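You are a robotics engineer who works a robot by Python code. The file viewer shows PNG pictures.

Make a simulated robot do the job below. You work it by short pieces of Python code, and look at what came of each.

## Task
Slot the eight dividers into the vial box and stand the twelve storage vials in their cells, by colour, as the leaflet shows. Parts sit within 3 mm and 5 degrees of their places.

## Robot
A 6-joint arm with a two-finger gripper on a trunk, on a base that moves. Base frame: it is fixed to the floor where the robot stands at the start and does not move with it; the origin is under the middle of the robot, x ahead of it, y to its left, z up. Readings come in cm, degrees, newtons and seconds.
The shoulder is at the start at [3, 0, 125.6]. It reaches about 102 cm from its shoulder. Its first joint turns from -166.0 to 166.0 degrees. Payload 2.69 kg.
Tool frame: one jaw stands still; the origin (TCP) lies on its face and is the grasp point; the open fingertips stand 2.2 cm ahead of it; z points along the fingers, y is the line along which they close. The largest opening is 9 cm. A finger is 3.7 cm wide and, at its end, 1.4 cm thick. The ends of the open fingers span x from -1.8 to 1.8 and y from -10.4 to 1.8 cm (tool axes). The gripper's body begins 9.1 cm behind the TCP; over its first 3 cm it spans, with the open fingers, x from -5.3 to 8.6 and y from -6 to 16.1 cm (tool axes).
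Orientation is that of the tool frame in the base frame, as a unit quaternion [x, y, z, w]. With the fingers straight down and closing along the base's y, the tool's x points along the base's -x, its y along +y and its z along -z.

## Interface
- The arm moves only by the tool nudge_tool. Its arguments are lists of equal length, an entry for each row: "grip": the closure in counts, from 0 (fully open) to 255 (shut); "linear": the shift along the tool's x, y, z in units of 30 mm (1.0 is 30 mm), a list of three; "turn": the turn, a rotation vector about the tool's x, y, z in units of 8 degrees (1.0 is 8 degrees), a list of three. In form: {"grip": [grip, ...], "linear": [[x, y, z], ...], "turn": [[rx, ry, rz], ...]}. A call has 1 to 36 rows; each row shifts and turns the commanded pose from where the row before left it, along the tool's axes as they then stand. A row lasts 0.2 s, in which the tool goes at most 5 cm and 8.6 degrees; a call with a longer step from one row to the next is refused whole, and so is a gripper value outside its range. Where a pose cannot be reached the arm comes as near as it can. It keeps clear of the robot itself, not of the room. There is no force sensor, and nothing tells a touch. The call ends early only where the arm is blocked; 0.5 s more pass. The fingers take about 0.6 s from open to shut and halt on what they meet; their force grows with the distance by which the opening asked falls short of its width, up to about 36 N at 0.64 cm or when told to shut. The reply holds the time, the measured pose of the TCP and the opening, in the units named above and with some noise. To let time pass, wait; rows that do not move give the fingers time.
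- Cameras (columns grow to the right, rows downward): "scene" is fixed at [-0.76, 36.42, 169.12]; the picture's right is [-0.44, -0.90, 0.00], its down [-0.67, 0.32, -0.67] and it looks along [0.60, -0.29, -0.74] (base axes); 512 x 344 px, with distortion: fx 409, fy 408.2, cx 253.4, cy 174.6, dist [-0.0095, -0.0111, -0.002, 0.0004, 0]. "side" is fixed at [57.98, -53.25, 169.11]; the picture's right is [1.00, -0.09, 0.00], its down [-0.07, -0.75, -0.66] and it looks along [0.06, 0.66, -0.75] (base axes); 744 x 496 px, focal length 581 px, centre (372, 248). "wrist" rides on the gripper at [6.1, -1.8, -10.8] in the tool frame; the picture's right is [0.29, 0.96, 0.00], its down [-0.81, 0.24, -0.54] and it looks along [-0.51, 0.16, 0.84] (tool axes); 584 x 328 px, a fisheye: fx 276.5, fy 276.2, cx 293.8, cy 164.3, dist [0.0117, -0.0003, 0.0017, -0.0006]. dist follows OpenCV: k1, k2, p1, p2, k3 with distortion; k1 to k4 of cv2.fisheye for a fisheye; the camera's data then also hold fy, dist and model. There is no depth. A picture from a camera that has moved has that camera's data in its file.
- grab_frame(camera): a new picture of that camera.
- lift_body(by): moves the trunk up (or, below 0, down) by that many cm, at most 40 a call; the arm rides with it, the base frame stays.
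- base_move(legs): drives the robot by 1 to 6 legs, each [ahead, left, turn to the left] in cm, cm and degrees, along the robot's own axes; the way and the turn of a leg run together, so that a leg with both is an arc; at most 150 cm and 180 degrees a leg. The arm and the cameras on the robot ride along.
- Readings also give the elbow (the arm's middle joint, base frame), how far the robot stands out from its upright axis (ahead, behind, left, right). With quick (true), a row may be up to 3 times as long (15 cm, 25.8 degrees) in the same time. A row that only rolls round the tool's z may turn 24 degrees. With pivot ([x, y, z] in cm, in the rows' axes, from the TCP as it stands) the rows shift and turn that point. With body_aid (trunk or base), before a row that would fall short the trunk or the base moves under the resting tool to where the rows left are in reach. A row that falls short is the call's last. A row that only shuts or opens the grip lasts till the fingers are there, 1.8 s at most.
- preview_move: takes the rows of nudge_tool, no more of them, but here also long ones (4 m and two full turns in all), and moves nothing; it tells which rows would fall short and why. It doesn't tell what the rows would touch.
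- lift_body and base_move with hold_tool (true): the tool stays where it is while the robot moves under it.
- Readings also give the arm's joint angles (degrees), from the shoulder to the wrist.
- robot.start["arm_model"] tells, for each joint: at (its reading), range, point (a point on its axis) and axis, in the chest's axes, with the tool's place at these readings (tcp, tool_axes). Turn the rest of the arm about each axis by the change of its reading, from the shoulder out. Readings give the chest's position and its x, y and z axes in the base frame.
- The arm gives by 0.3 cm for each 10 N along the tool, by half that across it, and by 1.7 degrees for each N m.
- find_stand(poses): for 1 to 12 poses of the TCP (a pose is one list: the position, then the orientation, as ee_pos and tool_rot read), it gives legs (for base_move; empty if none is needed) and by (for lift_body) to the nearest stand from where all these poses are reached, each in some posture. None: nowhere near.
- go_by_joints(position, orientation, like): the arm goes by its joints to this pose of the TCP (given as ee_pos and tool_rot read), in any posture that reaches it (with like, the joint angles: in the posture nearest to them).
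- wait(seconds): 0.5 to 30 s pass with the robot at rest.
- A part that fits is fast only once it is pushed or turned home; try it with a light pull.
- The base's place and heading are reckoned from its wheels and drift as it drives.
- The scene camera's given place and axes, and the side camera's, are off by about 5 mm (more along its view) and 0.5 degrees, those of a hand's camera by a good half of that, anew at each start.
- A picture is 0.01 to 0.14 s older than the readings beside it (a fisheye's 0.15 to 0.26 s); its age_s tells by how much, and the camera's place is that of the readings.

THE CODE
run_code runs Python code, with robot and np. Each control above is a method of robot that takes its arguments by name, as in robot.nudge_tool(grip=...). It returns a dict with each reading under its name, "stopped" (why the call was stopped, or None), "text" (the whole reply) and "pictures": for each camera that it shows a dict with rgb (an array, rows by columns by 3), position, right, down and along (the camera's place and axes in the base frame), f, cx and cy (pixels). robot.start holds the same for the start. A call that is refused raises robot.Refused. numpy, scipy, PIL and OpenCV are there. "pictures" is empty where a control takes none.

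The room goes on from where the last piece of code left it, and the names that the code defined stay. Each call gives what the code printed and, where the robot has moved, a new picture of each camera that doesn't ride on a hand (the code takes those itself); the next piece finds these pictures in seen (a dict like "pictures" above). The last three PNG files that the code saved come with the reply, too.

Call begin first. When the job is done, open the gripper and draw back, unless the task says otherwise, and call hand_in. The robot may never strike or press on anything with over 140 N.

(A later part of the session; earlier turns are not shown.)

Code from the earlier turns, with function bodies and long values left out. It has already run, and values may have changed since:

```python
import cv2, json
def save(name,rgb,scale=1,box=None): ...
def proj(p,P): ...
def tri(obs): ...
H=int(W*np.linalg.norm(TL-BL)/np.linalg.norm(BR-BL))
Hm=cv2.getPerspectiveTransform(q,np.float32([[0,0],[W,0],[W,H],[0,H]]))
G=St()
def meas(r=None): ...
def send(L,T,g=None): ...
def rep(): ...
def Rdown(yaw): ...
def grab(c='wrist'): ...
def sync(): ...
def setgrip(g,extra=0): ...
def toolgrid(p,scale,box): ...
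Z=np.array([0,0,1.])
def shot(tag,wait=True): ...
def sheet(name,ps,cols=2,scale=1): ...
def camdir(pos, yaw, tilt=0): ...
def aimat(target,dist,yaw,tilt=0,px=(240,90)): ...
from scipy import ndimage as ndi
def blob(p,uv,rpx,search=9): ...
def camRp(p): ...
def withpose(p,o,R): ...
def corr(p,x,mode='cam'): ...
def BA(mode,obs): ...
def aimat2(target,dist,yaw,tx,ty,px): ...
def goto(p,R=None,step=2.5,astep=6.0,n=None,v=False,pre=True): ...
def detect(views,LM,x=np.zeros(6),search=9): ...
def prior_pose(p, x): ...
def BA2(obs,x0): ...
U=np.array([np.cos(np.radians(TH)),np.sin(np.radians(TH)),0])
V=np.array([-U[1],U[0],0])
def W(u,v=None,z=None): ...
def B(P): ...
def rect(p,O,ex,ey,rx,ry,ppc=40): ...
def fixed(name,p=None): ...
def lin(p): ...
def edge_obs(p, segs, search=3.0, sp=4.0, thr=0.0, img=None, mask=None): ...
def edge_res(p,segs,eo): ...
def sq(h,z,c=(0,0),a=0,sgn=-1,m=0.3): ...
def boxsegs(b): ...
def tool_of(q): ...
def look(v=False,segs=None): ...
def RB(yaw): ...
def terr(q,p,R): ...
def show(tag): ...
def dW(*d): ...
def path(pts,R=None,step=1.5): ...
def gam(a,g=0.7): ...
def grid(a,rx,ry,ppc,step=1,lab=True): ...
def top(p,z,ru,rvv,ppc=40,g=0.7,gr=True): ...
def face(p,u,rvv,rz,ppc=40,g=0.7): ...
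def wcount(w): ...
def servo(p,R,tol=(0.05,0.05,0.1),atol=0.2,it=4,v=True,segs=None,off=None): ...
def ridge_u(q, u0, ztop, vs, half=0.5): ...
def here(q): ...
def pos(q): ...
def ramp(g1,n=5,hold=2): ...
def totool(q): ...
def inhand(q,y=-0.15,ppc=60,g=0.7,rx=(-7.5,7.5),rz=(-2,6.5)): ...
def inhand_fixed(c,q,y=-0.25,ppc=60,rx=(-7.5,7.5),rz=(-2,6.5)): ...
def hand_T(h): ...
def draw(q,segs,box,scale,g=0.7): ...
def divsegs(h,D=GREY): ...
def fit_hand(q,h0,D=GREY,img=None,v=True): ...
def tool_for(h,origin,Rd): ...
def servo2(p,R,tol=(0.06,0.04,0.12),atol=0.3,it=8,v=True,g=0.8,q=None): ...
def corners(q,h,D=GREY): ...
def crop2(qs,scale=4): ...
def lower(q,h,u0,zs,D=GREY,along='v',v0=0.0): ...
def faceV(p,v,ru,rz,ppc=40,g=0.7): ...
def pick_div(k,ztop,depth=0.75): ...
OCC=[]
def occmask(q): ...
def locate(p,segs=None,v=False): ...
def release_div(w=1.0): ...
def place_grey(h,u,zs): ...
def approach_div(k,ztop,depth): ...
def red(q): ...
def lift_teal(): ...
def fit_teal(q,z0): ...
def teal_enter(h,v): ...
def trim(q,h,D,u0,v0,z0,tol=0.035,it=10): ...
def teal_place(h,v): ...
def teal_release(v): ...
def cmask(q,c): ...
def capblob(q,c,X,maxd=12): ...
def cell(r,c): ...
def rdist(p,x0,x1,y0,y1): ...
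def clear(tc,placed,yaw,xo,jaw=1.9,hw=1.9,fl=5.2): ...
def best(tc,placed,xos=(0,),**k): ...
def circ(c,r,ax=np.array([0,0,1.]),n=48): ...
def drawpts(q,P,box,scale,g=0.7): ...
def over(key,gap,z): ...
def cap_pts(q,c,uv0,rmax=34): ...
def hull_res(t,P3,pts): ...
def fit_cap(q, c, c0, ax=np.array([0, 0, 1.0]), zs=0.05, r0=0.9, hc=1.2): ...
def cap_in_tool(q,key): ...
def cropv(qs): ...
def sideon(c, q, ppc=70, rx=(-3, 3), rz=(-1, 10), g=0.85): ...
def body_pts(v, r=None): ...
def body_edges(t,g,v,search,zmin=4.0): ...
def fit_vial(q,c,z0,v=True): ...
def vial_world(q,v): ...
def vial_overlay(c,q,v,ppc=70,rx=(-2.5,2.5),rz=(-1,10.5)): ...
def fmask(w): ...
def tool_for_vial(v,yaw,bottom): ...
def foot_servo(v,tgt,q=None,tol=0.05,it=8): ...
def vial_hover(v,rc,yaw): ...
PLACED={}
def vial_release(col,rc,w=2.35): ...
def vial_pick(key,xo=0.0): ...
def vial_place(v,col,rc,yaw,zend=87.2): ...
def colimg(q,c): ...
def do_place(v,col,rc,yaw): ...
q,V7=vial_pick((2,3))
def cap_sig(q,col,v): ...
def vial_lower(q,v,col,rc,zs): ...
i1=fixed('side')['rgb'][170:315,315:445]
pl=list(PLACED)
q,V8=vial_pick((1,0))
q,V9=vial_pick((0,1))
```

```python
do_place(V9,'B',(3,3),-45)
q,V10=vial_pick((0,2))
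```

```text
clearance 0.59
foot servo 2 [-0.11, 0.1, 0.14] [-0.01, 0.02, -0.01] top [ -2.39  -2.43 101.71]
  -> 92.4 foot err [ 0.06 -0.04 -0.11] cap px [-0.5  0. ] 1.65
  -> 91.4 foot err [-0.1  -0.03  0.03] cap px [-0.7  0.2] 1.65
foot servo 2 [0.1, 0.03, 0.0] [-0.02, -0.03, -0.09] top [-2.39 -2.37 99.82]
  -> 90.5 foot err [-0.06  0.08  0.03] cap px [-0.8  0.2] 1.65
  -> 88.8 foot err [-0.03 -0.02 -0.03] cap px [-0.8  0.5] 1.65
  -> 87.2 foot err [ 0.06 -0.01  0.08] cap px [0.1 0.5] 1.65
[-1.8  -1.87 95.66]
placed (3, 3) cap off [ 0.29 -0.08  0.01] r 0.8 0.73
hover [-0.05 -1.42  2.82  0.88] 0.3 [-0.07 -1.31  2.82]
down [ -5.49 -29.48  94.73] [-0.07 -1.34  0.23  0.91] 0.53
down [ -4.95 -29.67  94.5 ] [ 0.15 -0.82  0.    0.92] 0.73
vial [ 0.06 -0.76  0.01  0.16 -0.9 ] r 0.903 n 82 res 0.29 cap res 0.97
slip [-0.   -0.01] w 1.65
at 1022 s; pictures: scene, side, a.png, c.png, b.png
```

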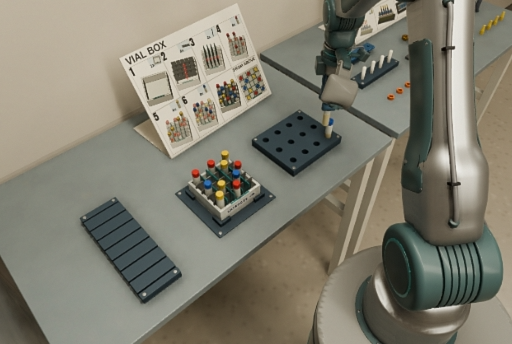

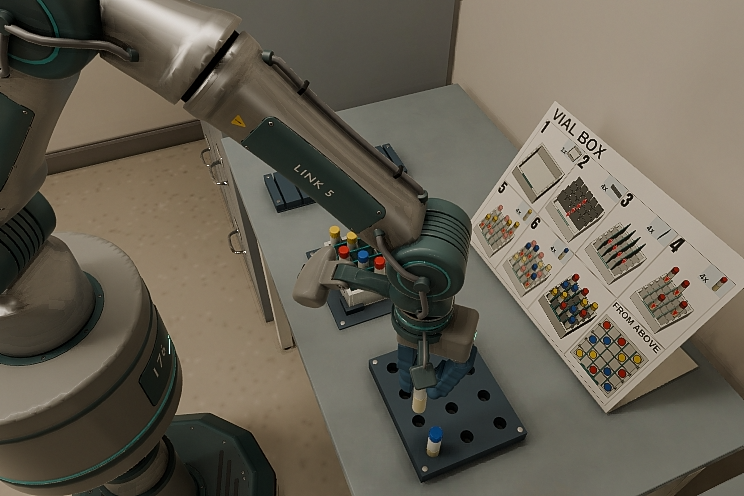

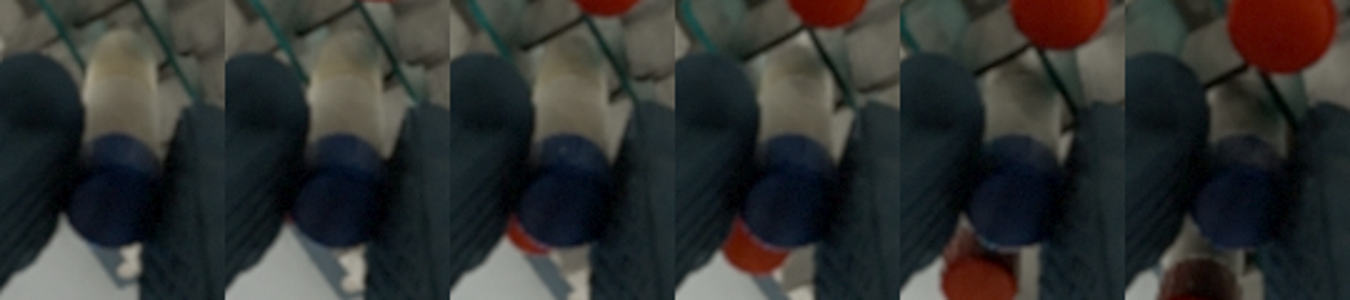

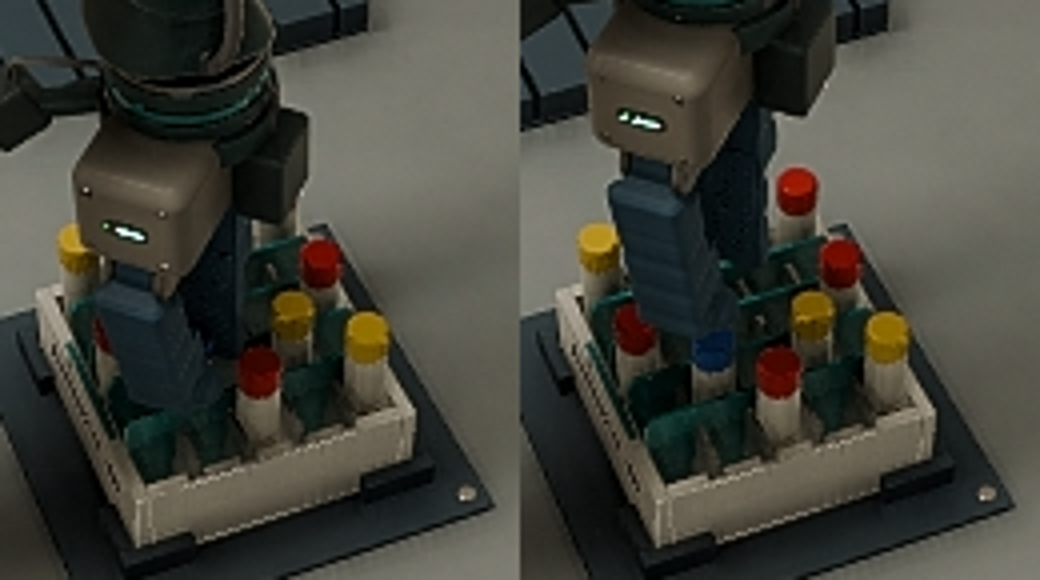

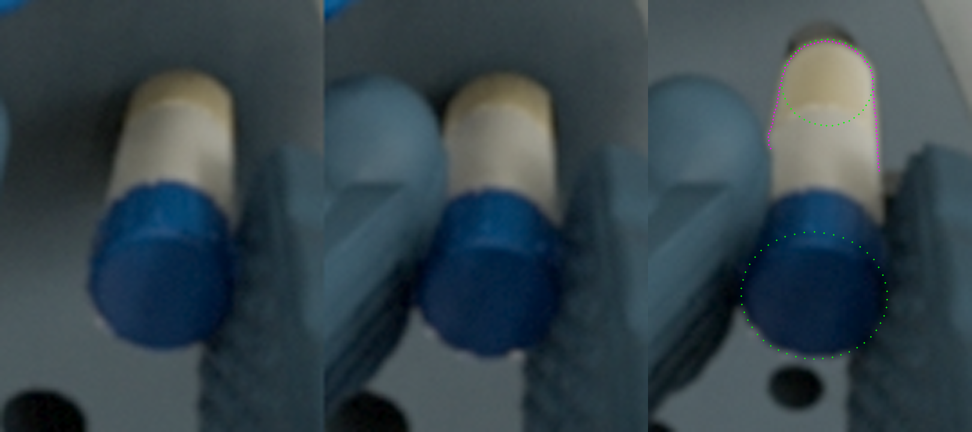

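```python
do_place(V10,'B',(4,4),45)
q,V11=vial_pick((0,3))
```

```text
clearance 0.45
foot servo 1 [0.02, 0.03, 0.06] [0.02, 0.03, 0.06] top [ -4.84  -4.85 101.64]
  -> 92.4 foot err [-0.01 -0.02 -0.11] cap px [ 0.5 -0.2] 1.65
  -> 91.4 foot err [0.   0.05 0.06] cap px [ 0.6 -0.2] 1.65
  -> 90.5 foot err [-0.09 -0.04  0.02] cap px [ 0.8 -0.2] 1.65
  -> 88.8 foot err [-0.05  0.01 -0.03] cap px [1.7 0. ] 1.65
  -> 87.24 foot err [ 0.02 -0.01  0.01] cap px [0.1 0. ] 1.65
[-5.29 -4.25 95.58]
placed (4, 4) cap off [-0.04  0.14  0.  ] r 0.85 0.46
hover [ 0.16 -1.39  2.83  0.88] 0.32 [ 0.1  -1.28  2.82]
down [ -5.47 -34.01  94.72] [ 0.03 -1.48  0.22  0.9 ] 0.54
down [ -5.14 -34.64  94.69] [-0.1  -0.82  0.19  0.9 ] 0.64
vial [-0.09 -0.75  0.19  0.07 -0.91] r 0.902 n 81 res 0.29 cap res 0.83
slip [-0.   -0.01] w 1.64
at 1060 s; pictures: scene, side, a.png, c.png, b.png
```

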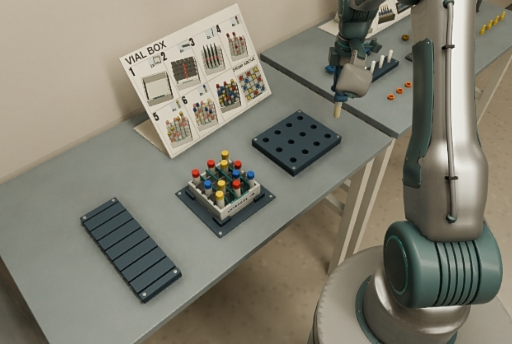

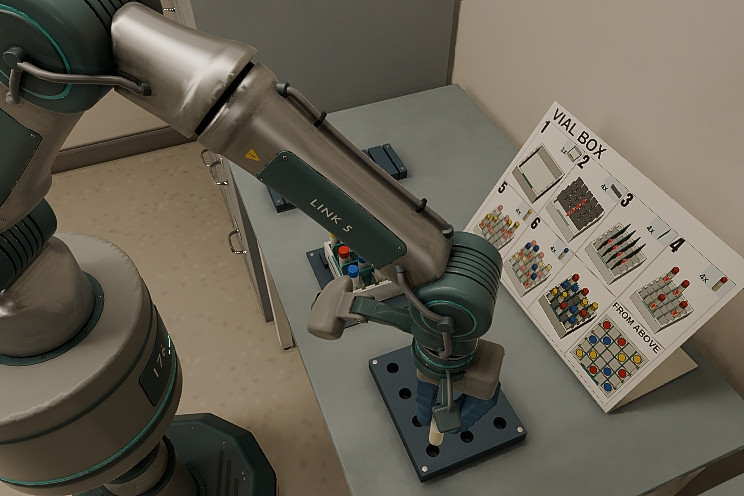

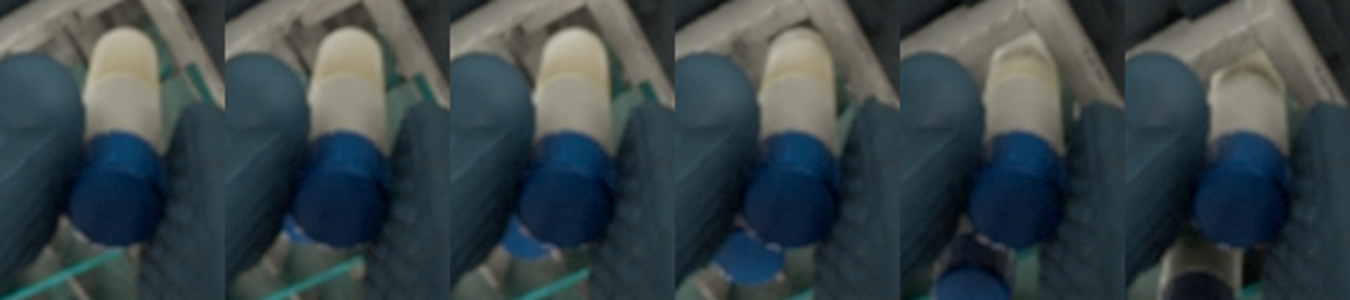

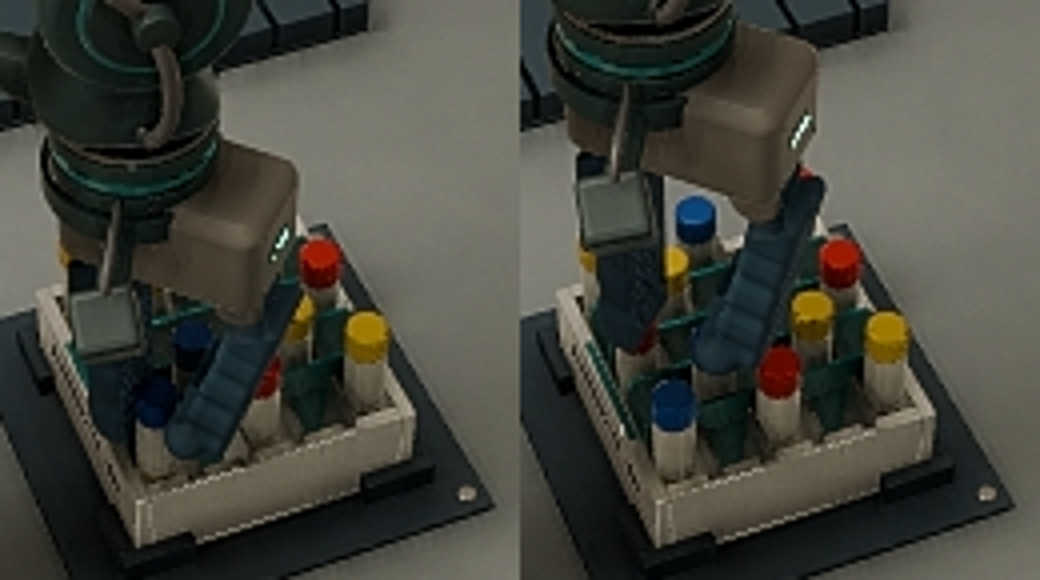

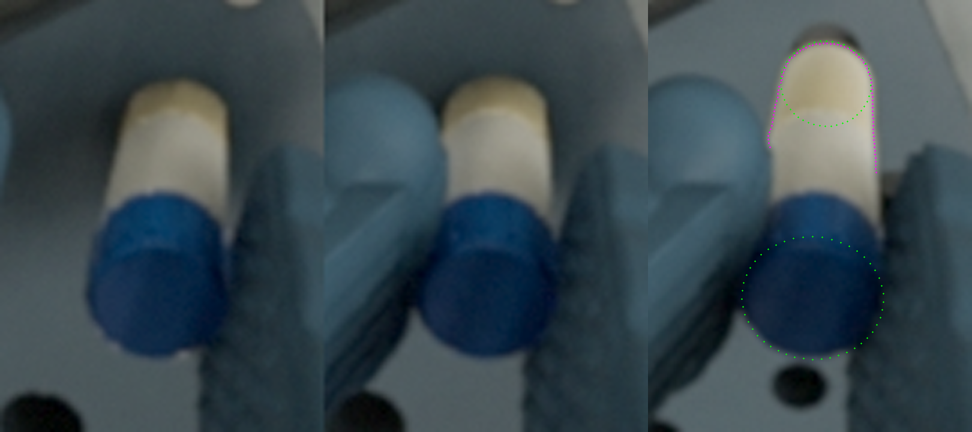

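```python
q=vial_place(V11,'B',(1,1),-45,zend=89.3)
s_=fixed('scene'); ey=q['tR'].apply([0,1,0]); O=q['tp'].copy()
save('c.png',grid(gam(rect(s_,O,-ey,-Z,(-5,7),(-3,7),80)),(-5,7),(-3,7),80))
save('b.png',gam(q['rgb']),2)
print('red (0,0) in tool frame',q['tR'].inv().apply(W(4.82,4.82,95.25)-q['tp']).round(2))
```

```text
clearance -0.38
foot servo 2 [0.03, 0.06, 0.02] [0.04, 0.01, 0.06] top [  2.36   2.39 101.64]
  -> 92.4 foot err [-0.03 -0.18  0.06] cap px [-0.2  0. ] 1.6
foot servo 2 [0.03, 0.18, 0.0] [0.05, 0.04, -0.09] top [  2.34   2.35 100.86]
  -> 91.4 foot err [-0.08 -0.1  -0.14] cap px [-0.3  0. ] 1.6
foot servo 2 [0.08, 0.1, 0.0] [-0.05, 0.04, 0.05] top [ 2.44  2.37 99.51]
  -> 90.5 foot err [0.17 0.13 0.09] cap px [-0.2  0. ] 1.6
  -> 89.3 foot err [ 0.01  0.05 -0.06] cap px [0.1 0.2] 1.6
[ 2.87  3.04 97.75]
red (0,0) in tool frame [-0.07  2.59  2.55]
at 1078 s; pictures: scene, side, a.png, c.png, b.png
```

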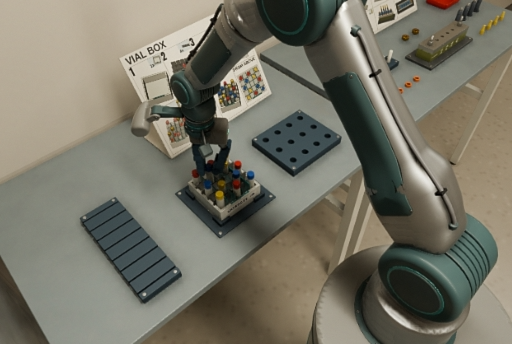

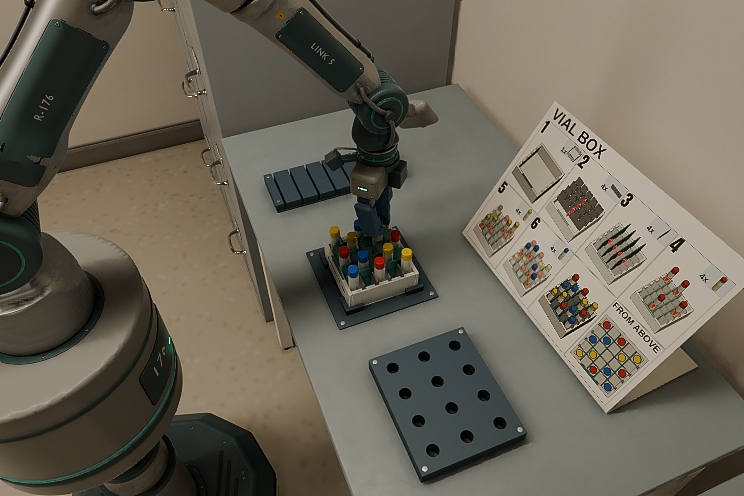

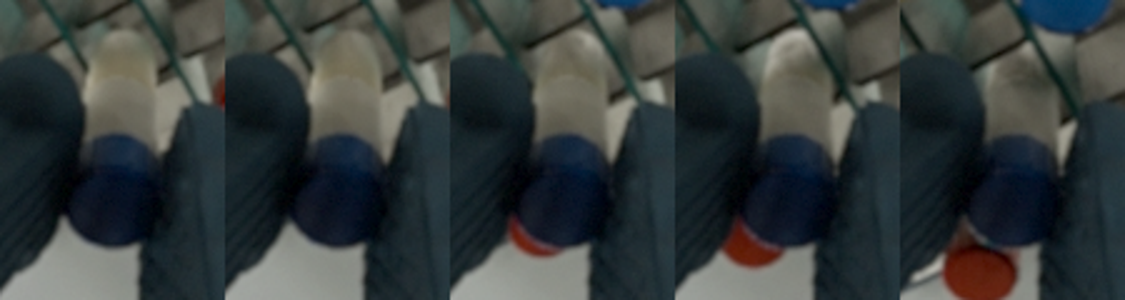

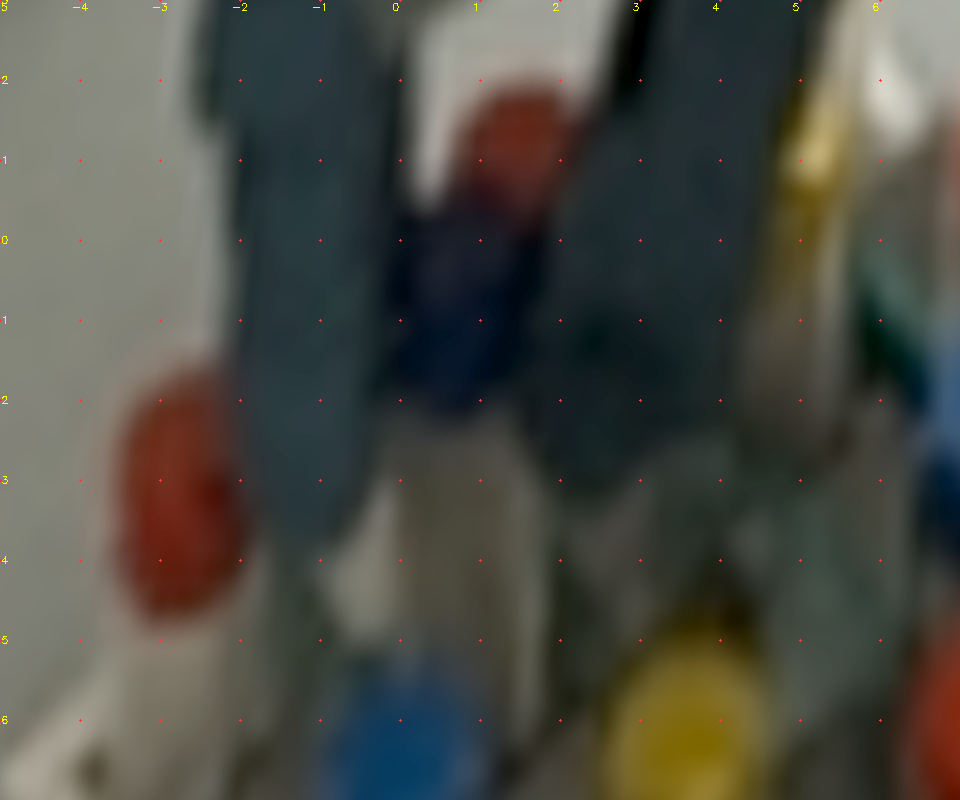

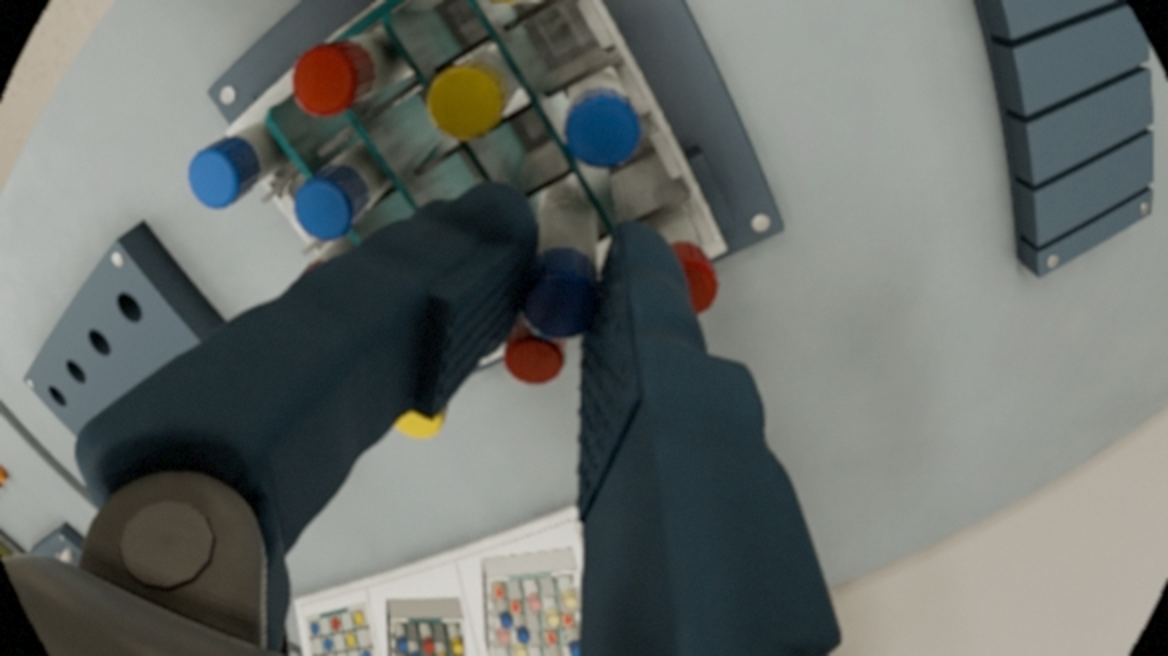

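```python
goto(G.p+G.R.apply([0,-0.07,0])+dW(0,0,-0.7),step=0.25)
q=look(); print(pos(q),vial_world(q,V11)[1].round(2),cap_sig(q,'B',V11),q['tR'].inv().apply(W(4.82,4.82,95.25)-q['tp']).round(2))
ramp(wcount(2.3),4,2); q2=look()
goto(G.p+dW(0,0,2.8),step=0.5); q3=look(); goto(G.p+dW(0,0,4))
PLACED[(1,1)]='B'; c=cell(1,1); OCC.append((c[0]-.95,c[0]+.95,c[1]-.95,c[1]+.95,92,95.4))
save('a.png',cropv([q,q2,q3]),3)
setgrip(0)
fv=[]
for (u,v,z,yw) in [(3.5,5.5,104,-90),(3.5,1.5,105,-90),(1,4.5,105,0),(-4,4,104,0),(-4,-2,104,60),(-3.5,-3,105,90)]:
    goto(W(u,v,z),RB(yw)); fv.append(look(v=True))
sheet('b.png',fv)
```

```text
[ 2.72  2.93 97.11] [ 2.26  2.34 88.6 ] [ 14.91226513 -29.5       ] [-0.11  2.78  1.92]
loc: edges 122 pts 3 med 0.21109084955633914 d [-0.069  0.017 -0.078] [-0.03  0.03 -0.02]
loc: edges 117 pts 2 med 0.10043596622395803 d [-0.052 -0.042 -0.049] [-0.03  0.03 -0.01]
loc: edges 85 pts 2 med 0.19770046334980407 d [-0.026 -0.028 -0.016] [-0.06 -0.02 -0.02]
loc: edges 119 pts 4 med 0.1454687766162281 d [ 0.015  0.008 -0.007] [-0.02 -0.01 -0.02]
loc: edges 124 pts 2 med 0.17104587977558067 d [ 0.003  0.019 -0.026] [-0.02  0.01 -0.04]
loc: edges 115 pts 1 med 0.2245156179635332 d [-0.037  0.1    0.033] [0.03 0.   0.06]
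at 1100 s; pictures: scene, side, a.png, b.png
```

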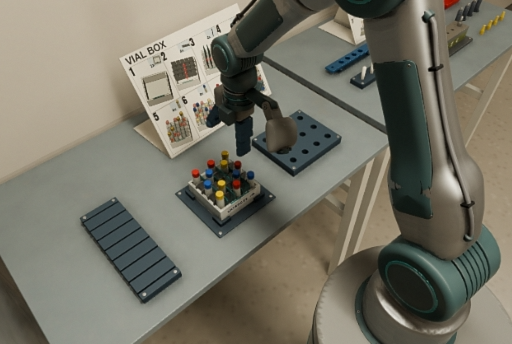

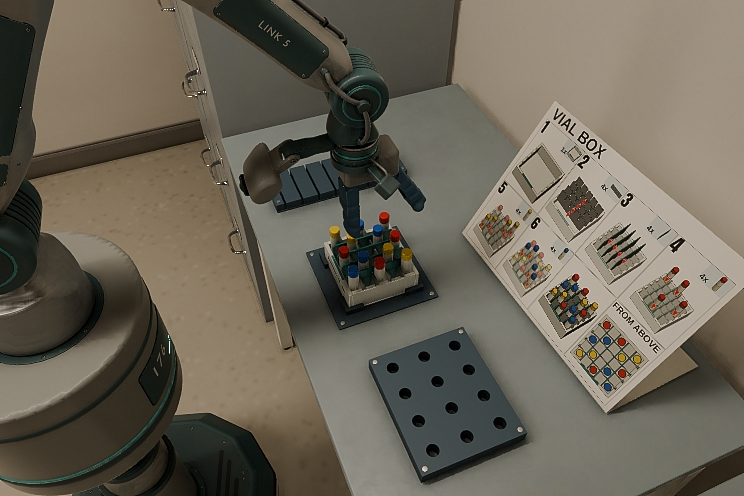

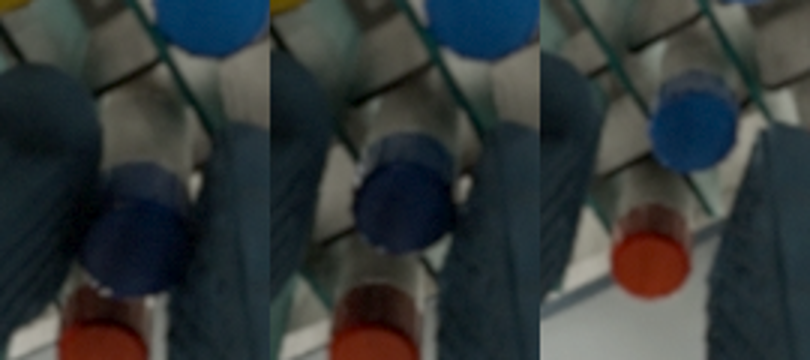

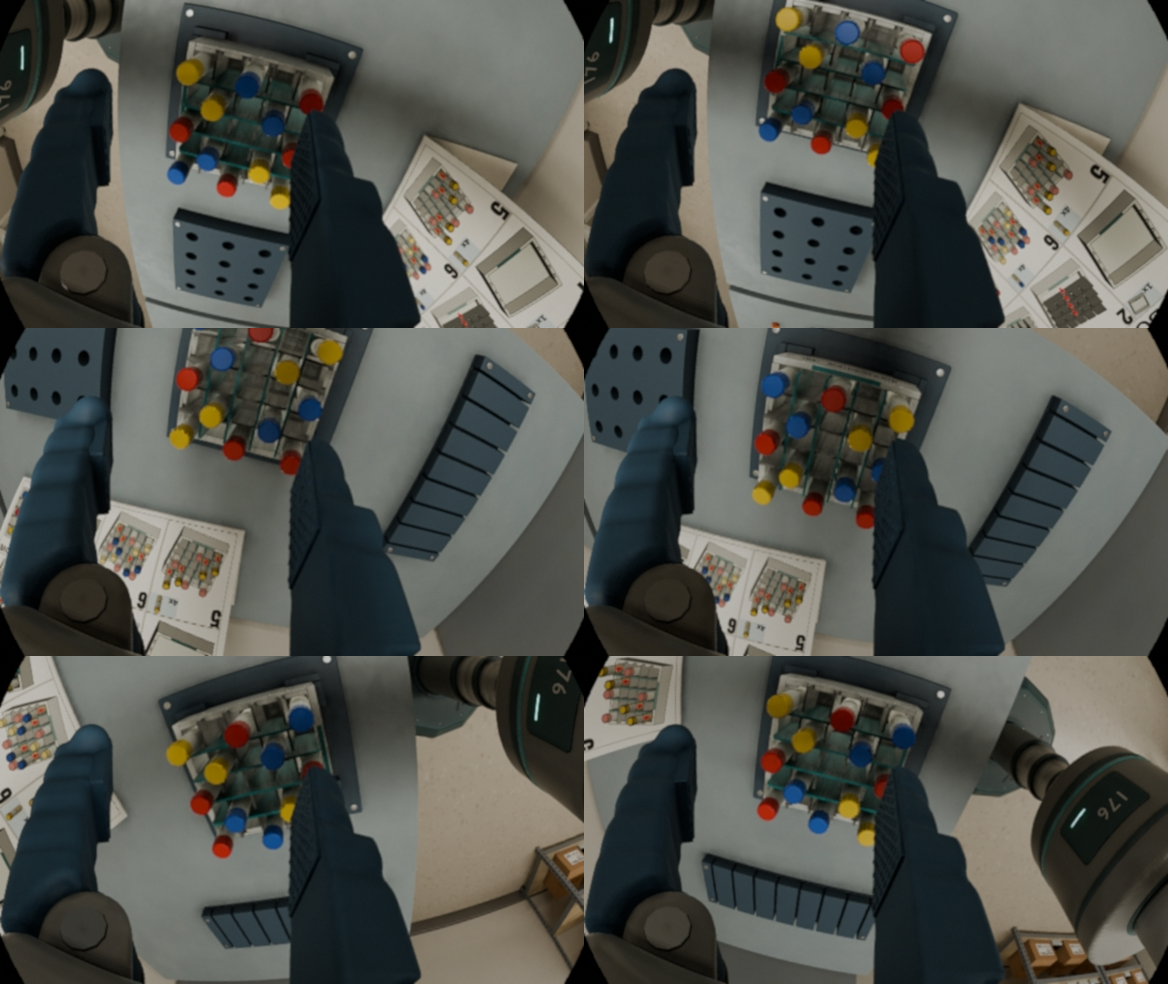

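```python
goto(W(-6,0,112),RB(60)); goto(W(-12,22,118),RB(60))
d=fixed('side'); s_=fixed('scene')
for rc,col in sorted(PLACED.items()):
    c=cell(*rc); X=W(c[0],c[1],94.85); ob=[]
    for q in fv+[d]:
        b_=capblob(q,col,X,8)
        if b_ and not b_[3]: ob.append((q,*b_[1]))
    Xn,e=tri(ob); print(rc,col,len(ob),'off',(B(Xn)[:2]-c).round(2),'z',Xn[2].round(2),'max res',round(max(e),2))
def topview(q,z):
    a=np.ascontiguousarray(gam(rect(q,W(0,0,z),-V,-U,(-7.5,7.5),(-7.5,7.5),40),0.8))
    for rc in PLACED:
        c=cell(*rc); cv2.circle(a,(int((7.5-c[1])*40),int((7.5-c[0])*40)),36,(0,255,0),1)
    return a
leaf=cv2.warpPerspective(d['rgb'],Hm,(1400,H),flags=cv2.INTER_CUBIC)[620:950,1035:1365]
save('a.png',np.vstack([np.hstack([topview(fv[0],95.25),topview(fv[3],95.25)]),np.hstack([topview(d,95.25),cv2.resize(leaf,(600,600),interpolation=cv2.INTER_CUBIC)])]))
save('b.png',d['rgb'],7,(300,195,445,335))
# dividers' top edges
for nm,q in (('a',fv[0]),('b',fv[3])):
    pass
save('c.png',np.hstack([top(fv[0],92.95,(-7.5,7.5),(-7.5,7.5),42),top(fv[3],92.0,(-7.5,7.5),(-7.5,7.5),42)]))
print(G.last['width'])
```

```text
(0, 0) R 4 off [-0.05  0.07] z 94.75 max res 0.07
(0, 2) R 5 off [-0.05 -0.01] z 95.02 max res 0.11
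(0, 4) Y 5 off [0.11 0.15] z 94.69 max res 0.08
(1, 1) B 7 off [ 0.08 -0.  ] z 95.24 max res 0.13
(1, 3) Y 7 off [0.03 0.04] z 94.89 max res 0.08
(2, 0) B 5 off [-0.27 -0.03] z 95.43 max res 0.17
(2, 4) R 7 off [-0.12  0.09] z 94.94 max res 0.08
(3, 1) Y 6 off [-0.01  0.04] z 95.0 max res 0.1
(3, 3) B 7 off [0.23 0.07] z 95.36 max res 0.33
(4, 0) Y 4 off [0.05 0.13] z 94.82 max res 0.09
(4, 2) R 4 off [-0.07 -0.19] z 95.0 max res 0.05
(4, 4) B 6 off [-0.14 -0.06] z 95.03 max res 0.3
8.99
at 1104 s; pictures: scene, side, a.png, b.png, c.png
```

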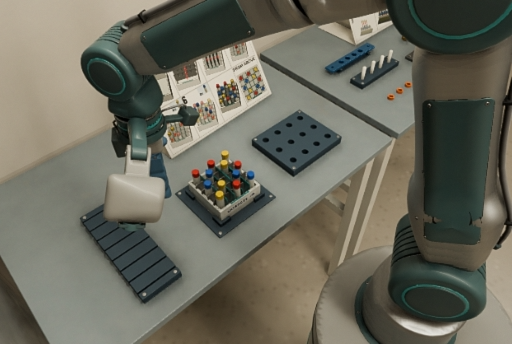

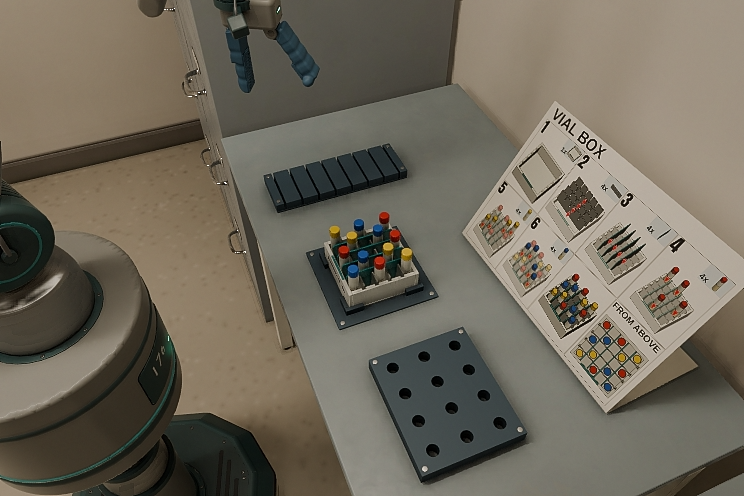

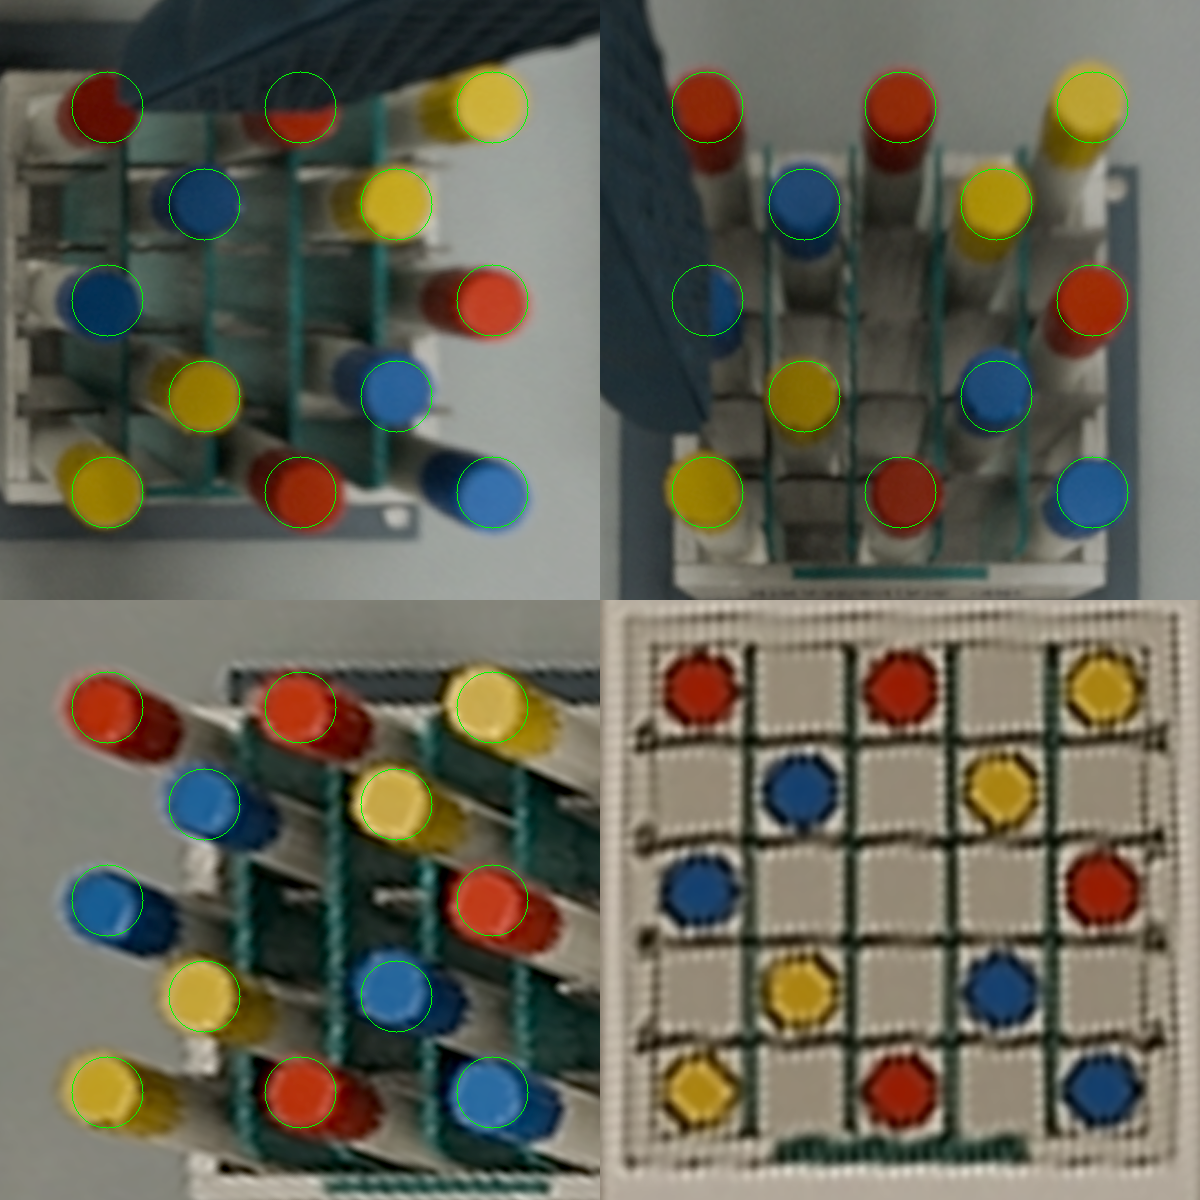

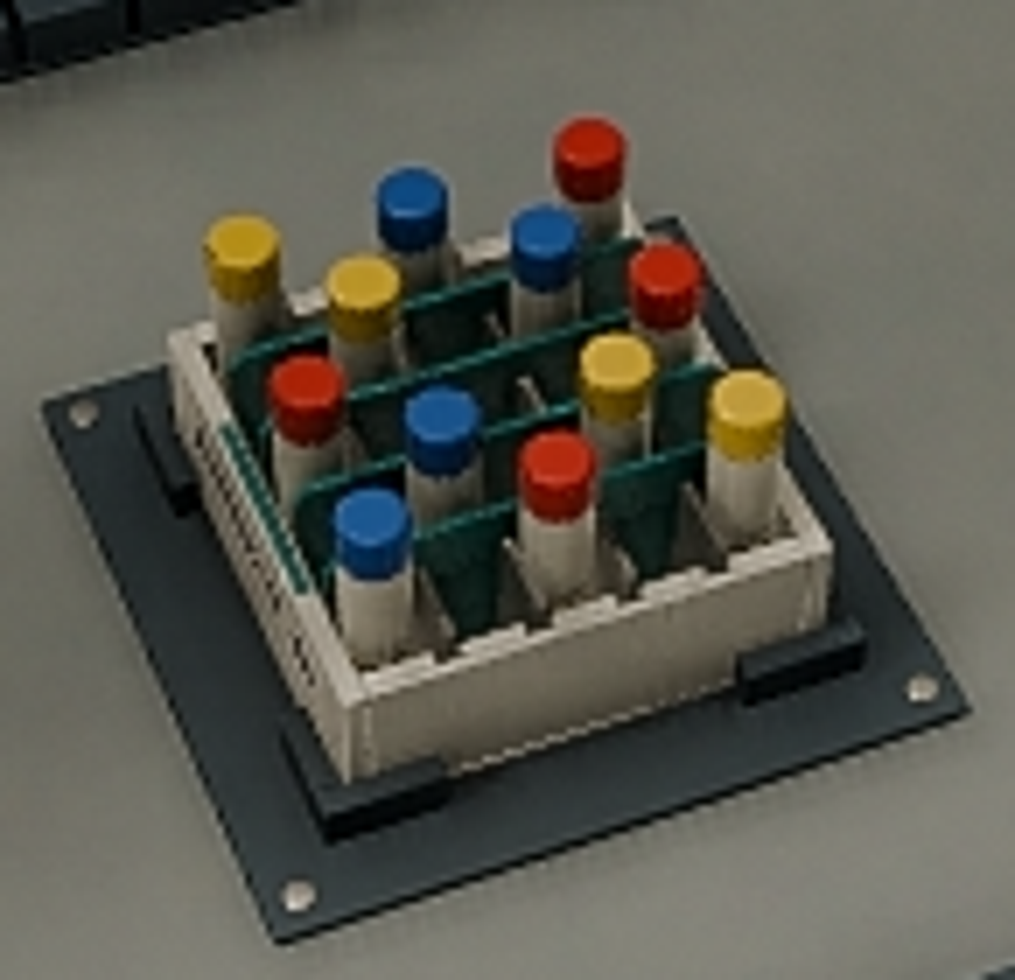

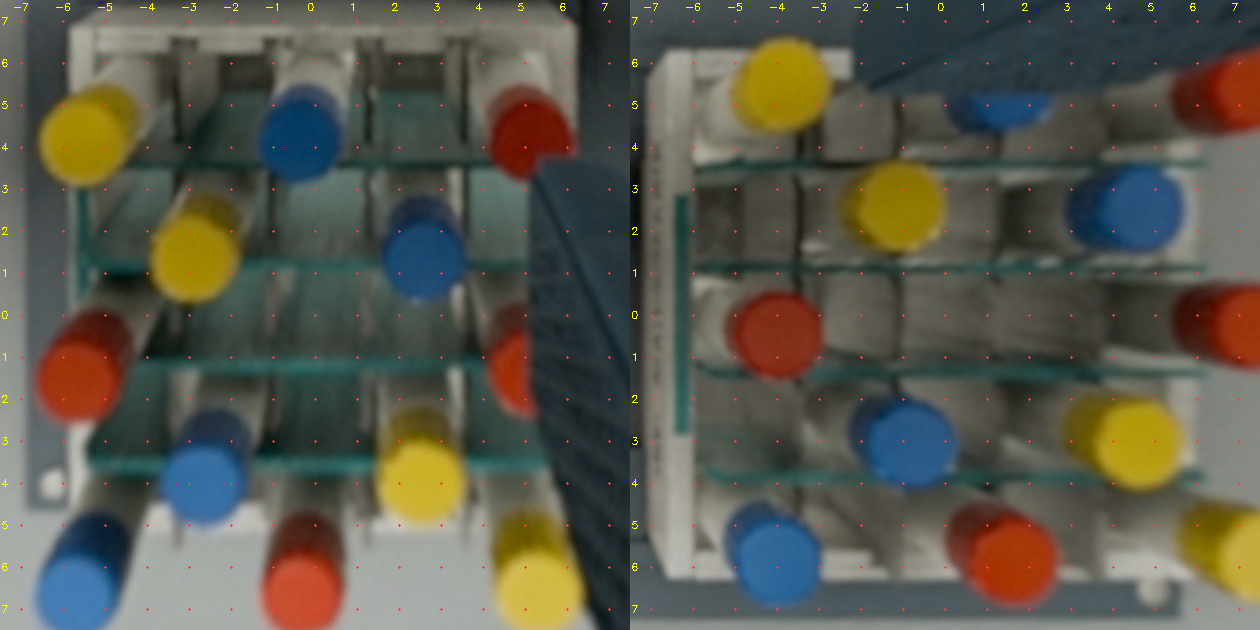

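Request:
hand_in()

```text
Handed in.
```

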